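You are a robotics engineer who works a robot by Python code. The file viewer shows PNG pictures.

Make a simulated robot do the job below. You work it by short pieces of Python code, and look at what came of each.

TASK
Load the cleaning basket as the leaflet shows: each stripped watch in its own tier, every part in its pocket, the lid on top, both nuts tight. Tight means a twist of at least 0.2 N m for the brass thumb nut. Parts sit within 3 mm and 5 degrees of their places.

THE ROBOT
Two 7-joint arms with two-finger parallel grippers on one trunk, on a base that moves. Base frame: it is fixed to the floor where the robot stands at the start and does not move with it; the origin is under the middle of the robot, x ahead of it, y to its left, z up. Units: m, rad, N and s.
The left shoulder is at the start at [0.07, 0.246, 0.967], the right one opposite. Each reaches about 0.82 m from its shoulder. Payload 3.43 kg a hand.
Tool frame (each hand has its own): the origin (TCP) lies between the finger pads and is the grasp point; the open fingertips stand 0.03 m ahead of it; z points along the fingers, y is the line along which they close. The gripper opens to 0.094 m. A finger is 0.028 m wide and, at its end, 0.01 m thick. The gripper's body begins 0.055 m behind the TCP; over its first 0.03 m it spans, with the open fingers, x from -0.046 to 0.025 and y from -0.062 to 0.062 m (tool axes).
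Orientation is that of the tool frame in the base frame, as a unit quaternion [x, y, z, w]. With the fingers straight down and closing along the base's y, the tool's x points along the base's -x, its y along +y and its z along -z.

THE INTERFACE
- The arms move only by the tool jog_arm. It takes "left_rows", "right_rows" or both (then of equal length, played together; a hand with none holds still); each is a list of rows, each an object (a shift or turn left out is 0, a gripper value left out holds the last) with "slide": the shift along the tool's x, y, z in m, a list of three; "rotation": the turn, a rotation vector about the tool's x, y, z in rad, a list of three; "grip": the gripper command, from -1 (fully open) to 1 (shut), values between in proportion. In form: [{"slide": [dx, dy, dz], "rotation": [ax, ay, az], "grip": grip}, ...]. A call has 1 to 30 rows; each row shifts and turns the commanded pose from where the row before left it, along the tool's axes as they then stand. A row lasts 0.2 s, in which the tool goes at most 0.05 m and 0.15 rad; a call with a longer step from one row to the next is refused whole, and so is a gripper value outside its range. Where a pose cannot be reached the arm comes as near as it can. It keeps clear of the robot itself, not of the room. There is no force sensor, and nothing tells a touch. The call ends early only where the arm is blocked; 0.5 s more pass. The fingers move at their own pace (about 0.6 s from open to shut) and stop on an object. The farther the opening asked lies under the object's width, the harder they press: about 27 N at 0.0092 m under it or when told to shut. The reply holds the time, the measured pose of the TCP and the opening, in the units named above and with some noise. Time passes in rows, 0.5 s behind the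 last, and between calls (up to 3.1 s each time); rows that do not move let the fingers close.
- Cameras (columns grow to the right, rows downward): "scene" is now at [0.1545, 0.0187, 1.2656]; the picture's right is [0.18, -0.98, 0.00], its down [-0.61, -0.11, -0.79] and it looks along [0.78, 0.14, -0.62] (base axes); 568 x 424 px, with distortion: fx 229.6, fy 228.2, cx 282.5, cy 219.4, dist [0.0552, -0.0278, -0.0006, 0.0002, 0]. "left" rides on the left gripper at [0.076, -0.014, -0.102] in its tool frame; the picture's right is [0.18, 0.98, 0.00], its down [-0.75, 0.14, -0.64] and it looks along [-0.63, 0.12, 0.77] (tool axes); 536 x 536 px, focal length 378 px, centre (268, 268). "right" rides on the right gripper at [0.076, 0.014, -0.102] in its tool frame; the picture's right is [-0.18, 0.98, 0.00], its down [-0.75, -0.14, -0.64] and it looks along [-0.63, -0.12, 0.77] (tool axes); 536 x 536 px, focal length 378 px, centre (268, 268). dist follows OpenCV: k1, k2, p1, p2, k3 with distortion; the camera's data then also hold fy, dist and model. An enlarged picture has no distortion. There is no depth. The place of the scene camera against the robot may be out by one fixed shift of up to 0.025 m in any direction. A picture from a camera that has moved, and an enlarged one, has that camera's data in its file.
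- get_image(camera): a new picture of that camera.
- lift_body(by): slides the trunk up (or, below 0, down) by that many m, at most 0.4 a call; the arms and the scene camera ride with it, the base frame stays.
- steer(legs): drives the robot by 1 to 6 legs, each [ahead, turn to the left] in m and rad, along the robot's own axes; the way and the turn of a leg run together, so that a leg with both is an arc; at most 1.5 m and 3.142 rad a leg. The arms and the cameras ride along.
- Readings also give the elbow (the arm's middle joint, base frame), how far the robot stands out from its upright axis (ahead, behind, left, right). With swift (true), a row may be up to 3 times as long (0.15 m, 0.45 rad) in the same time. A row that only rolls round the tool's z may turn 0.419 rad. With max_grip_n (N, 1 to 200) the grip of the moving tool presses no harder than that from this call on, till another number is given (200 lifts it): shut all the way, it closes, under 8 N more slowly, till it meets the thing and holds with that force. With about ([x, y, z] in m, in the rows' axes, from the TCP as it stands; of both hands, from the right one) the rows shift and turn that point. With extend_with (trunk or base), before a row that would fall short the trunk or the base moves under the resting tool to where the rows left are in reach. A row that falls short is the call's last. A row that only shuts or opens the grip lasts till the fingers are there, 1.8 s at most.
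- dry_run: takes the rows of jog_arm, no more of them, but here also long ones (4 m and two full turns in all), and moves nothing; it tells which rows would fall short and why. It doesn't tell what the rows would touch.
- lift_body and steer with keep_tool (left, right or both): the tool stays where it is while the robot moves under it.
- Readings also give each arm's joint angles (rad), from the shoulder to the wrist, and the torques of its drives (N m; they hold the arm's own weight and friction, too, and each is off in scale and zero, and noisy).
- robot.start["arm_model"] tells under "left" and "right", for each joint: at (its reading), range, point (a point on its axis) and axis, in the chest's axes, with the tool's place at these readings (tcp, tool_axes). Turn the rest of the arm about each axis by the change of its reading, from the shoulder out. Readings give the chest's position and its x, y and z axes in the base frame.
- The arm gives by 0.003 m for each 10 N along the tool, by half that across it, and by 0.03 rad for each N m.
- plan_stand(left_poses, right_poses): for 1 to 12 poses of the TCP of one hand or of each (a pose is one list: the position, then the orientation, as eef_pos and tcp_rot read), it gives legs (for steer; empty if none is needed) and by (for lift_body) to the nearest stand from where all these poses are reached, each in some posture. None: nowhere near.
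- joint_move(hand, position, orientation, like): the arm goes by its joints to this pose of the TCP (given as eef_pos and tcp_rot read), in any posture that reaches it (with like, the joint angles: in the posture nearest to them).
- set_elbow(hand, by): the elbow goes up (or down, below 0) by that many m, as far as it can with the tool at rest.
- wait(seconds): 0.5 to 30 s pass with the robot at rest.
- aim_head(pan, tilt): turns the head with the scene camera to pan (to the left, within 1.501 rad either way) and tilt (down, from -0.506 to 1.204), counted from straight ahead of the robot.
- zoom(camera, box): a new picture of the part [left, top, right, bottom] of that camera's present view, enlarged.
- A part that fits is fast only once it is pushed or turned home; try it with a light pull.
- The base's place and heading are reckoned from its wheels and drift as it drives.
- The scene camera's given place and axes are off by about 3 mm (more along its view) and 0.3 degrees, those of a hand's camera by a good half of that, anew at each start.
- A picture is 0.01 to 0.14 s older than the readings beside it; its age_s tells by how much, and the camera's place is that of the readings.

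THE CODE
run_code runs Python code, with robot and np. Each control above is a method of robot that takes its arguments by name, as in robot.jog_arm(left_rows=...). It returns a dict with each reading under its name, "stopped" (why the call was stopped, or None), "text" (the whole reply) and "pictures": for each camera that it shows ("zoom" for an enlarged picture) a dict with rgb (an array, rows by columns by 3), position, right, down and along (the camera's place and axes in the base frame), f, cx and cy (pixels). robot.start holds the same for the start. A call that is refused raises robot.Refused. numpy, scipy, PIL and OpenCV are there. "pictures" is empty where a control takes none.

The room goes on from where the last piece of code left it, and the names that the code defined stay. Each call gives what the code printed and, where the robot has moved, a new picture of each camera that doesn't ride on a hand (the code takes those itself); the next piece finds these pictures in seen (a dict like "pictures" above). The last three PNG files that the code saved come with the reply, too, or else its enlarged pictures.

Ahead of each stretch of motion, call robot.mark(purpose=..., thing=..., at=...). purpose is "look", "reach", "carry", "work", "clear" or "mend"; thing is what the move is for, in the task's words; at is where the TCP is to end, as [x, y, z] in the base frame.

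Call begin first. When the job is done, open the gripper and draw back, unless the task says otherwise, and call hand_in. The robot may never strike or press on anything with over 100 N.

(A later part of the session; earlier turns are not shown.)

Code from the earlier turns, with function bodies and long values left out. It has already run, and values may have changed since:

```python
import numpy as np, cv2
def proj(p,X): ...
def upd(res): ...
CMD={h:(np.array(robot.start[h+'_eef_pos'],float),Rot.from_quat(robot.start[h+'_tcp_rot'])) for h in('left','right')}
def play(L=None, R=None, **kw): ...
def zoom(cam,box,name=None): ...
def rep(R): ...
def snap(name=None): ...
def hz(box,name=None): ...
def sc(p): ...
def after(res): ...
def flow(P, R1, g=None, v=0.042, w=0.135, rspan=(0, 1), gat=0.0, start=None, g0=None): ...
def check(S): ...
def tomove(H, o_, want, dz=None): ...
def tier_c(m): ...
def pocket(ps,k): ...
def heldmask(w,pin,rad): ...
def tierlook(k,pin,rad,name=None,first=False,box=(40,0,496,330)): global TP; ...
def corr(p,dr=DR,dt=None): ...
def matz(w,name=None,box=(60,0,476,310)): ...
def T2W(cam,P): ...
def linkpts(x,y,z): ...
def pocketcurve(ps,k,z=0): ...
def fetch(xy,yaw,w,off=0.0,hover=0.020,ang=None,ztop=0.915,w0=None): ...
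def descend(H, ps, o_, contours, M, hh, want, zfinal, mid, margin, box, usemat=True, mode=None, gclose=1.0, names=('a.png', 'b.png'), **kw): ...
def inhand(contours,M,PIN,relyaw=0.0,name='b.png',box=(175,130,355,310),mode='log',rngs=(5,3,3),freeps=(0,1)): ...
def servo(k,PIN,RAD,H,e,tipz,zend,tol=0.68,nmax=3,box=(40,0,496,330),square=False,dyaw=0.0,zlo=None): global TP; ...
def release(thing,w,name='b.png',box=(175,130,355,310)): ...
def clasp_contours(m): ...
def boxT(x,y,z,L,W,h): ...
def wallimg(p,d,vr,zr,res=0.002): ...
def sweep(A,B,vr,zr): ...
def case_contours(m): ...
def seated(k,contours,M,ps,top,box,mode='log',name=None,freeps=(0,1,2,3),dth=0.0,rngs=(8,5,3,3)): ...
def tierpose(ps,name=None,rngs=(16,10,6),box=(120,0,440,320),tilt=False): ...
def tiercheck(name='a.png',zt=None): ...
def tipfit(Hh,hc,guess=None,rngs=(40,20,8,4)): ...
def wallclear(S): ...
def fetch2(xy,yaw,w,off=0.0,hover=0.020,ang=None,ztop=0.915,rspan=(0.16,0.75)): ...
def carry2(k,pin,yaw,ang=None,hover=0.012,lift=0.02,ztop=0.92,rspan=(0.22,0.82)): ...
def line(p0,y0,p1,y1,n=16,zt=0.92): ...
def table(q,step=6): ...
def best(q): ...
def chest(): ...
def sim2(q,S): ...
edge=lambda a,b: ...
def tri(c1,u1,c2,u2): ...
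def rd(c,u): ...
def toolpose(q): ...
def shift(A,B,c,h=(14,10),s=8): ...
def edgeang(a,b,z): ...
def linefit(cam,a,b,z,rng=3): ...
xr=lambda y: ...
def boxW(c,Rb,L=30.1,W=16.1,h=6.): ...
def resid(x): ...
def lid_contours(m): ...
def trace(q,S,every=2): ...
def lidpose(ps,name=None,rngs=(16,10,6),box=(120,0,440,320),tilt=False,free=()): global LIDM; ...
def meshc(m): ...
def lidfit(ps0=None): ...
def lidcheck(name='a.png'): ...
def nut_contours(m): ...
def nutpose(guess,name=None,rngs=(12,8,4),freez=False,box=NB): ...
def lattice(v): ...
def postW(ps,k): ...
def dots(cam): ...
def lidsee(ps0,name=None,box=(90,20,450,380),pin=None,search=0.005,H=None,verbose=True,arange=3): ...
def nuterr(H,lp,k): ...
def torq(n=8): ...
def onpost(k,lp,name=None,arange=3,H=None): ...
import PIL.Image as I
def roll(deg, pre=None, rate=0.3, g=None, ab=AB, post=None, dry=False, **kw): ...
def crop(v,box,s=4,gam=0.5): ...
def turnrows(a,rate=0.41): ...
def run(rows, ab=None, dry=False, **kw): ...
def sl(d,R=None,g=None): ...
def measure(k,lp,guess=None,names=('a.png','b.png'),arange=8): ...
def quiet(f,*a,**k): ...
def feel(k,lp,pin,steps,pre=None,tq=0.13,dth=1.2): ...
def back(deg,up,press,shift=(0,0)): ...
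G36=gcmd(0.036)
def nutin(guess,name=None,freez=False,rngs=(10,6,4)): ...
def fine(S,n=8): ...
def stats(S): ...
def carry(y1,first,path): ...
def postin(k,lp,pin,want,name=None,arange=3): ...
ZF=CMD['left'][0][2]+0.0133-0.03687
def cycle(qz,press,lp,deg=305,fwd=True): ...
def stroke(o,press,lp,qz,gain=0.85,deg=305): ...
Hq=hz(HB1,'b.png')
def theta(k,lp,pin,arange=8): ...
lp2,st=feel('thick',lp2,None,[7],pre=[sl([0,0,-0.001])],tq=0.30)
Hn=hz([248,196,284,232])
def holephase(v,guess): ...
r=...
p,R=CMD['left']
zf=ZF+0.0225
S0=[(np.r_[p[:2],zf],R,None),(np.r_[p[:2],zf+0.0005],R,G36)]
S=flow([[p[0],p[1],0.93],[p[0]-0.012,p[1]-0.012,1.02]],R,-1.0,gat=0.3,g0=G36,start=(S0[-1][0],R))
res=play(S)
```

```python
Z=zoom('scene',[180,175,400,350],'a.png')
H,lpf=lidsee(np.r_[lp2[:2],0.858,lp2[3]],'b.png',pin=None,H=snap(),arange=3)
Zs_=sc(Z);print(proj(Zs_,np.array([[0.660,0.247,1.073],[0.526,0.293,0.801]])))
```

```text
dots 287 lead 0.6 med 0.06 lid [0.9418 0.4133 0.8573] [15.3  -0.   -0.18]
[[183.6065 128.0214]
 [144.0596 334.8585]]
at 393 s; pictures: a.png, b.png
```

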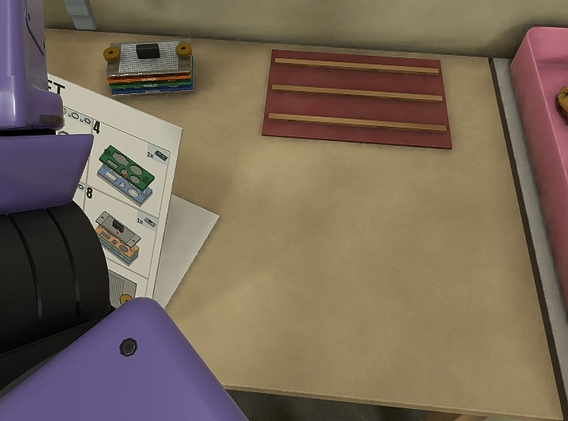

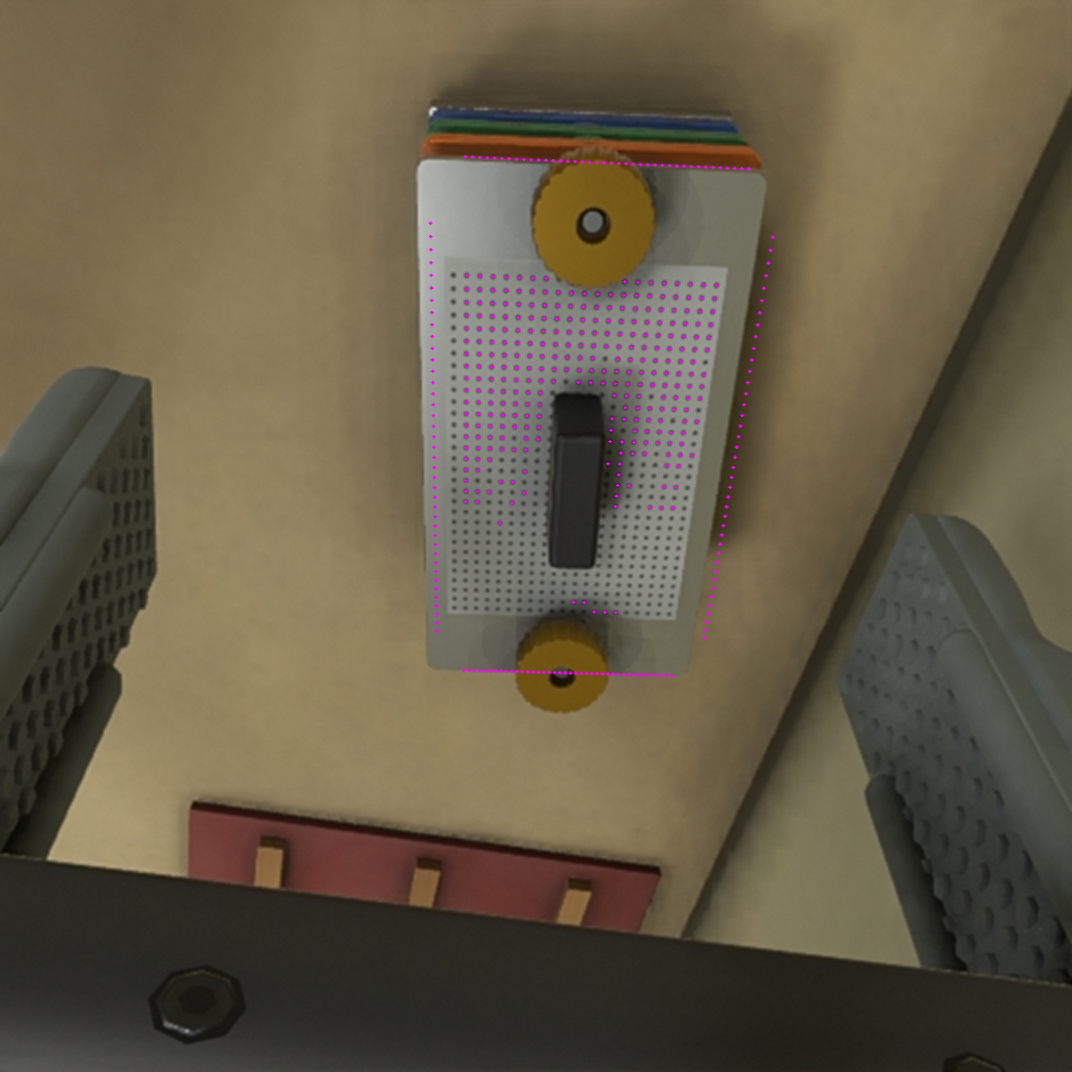

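Request:
hand_in()

```text
Handed in.
```

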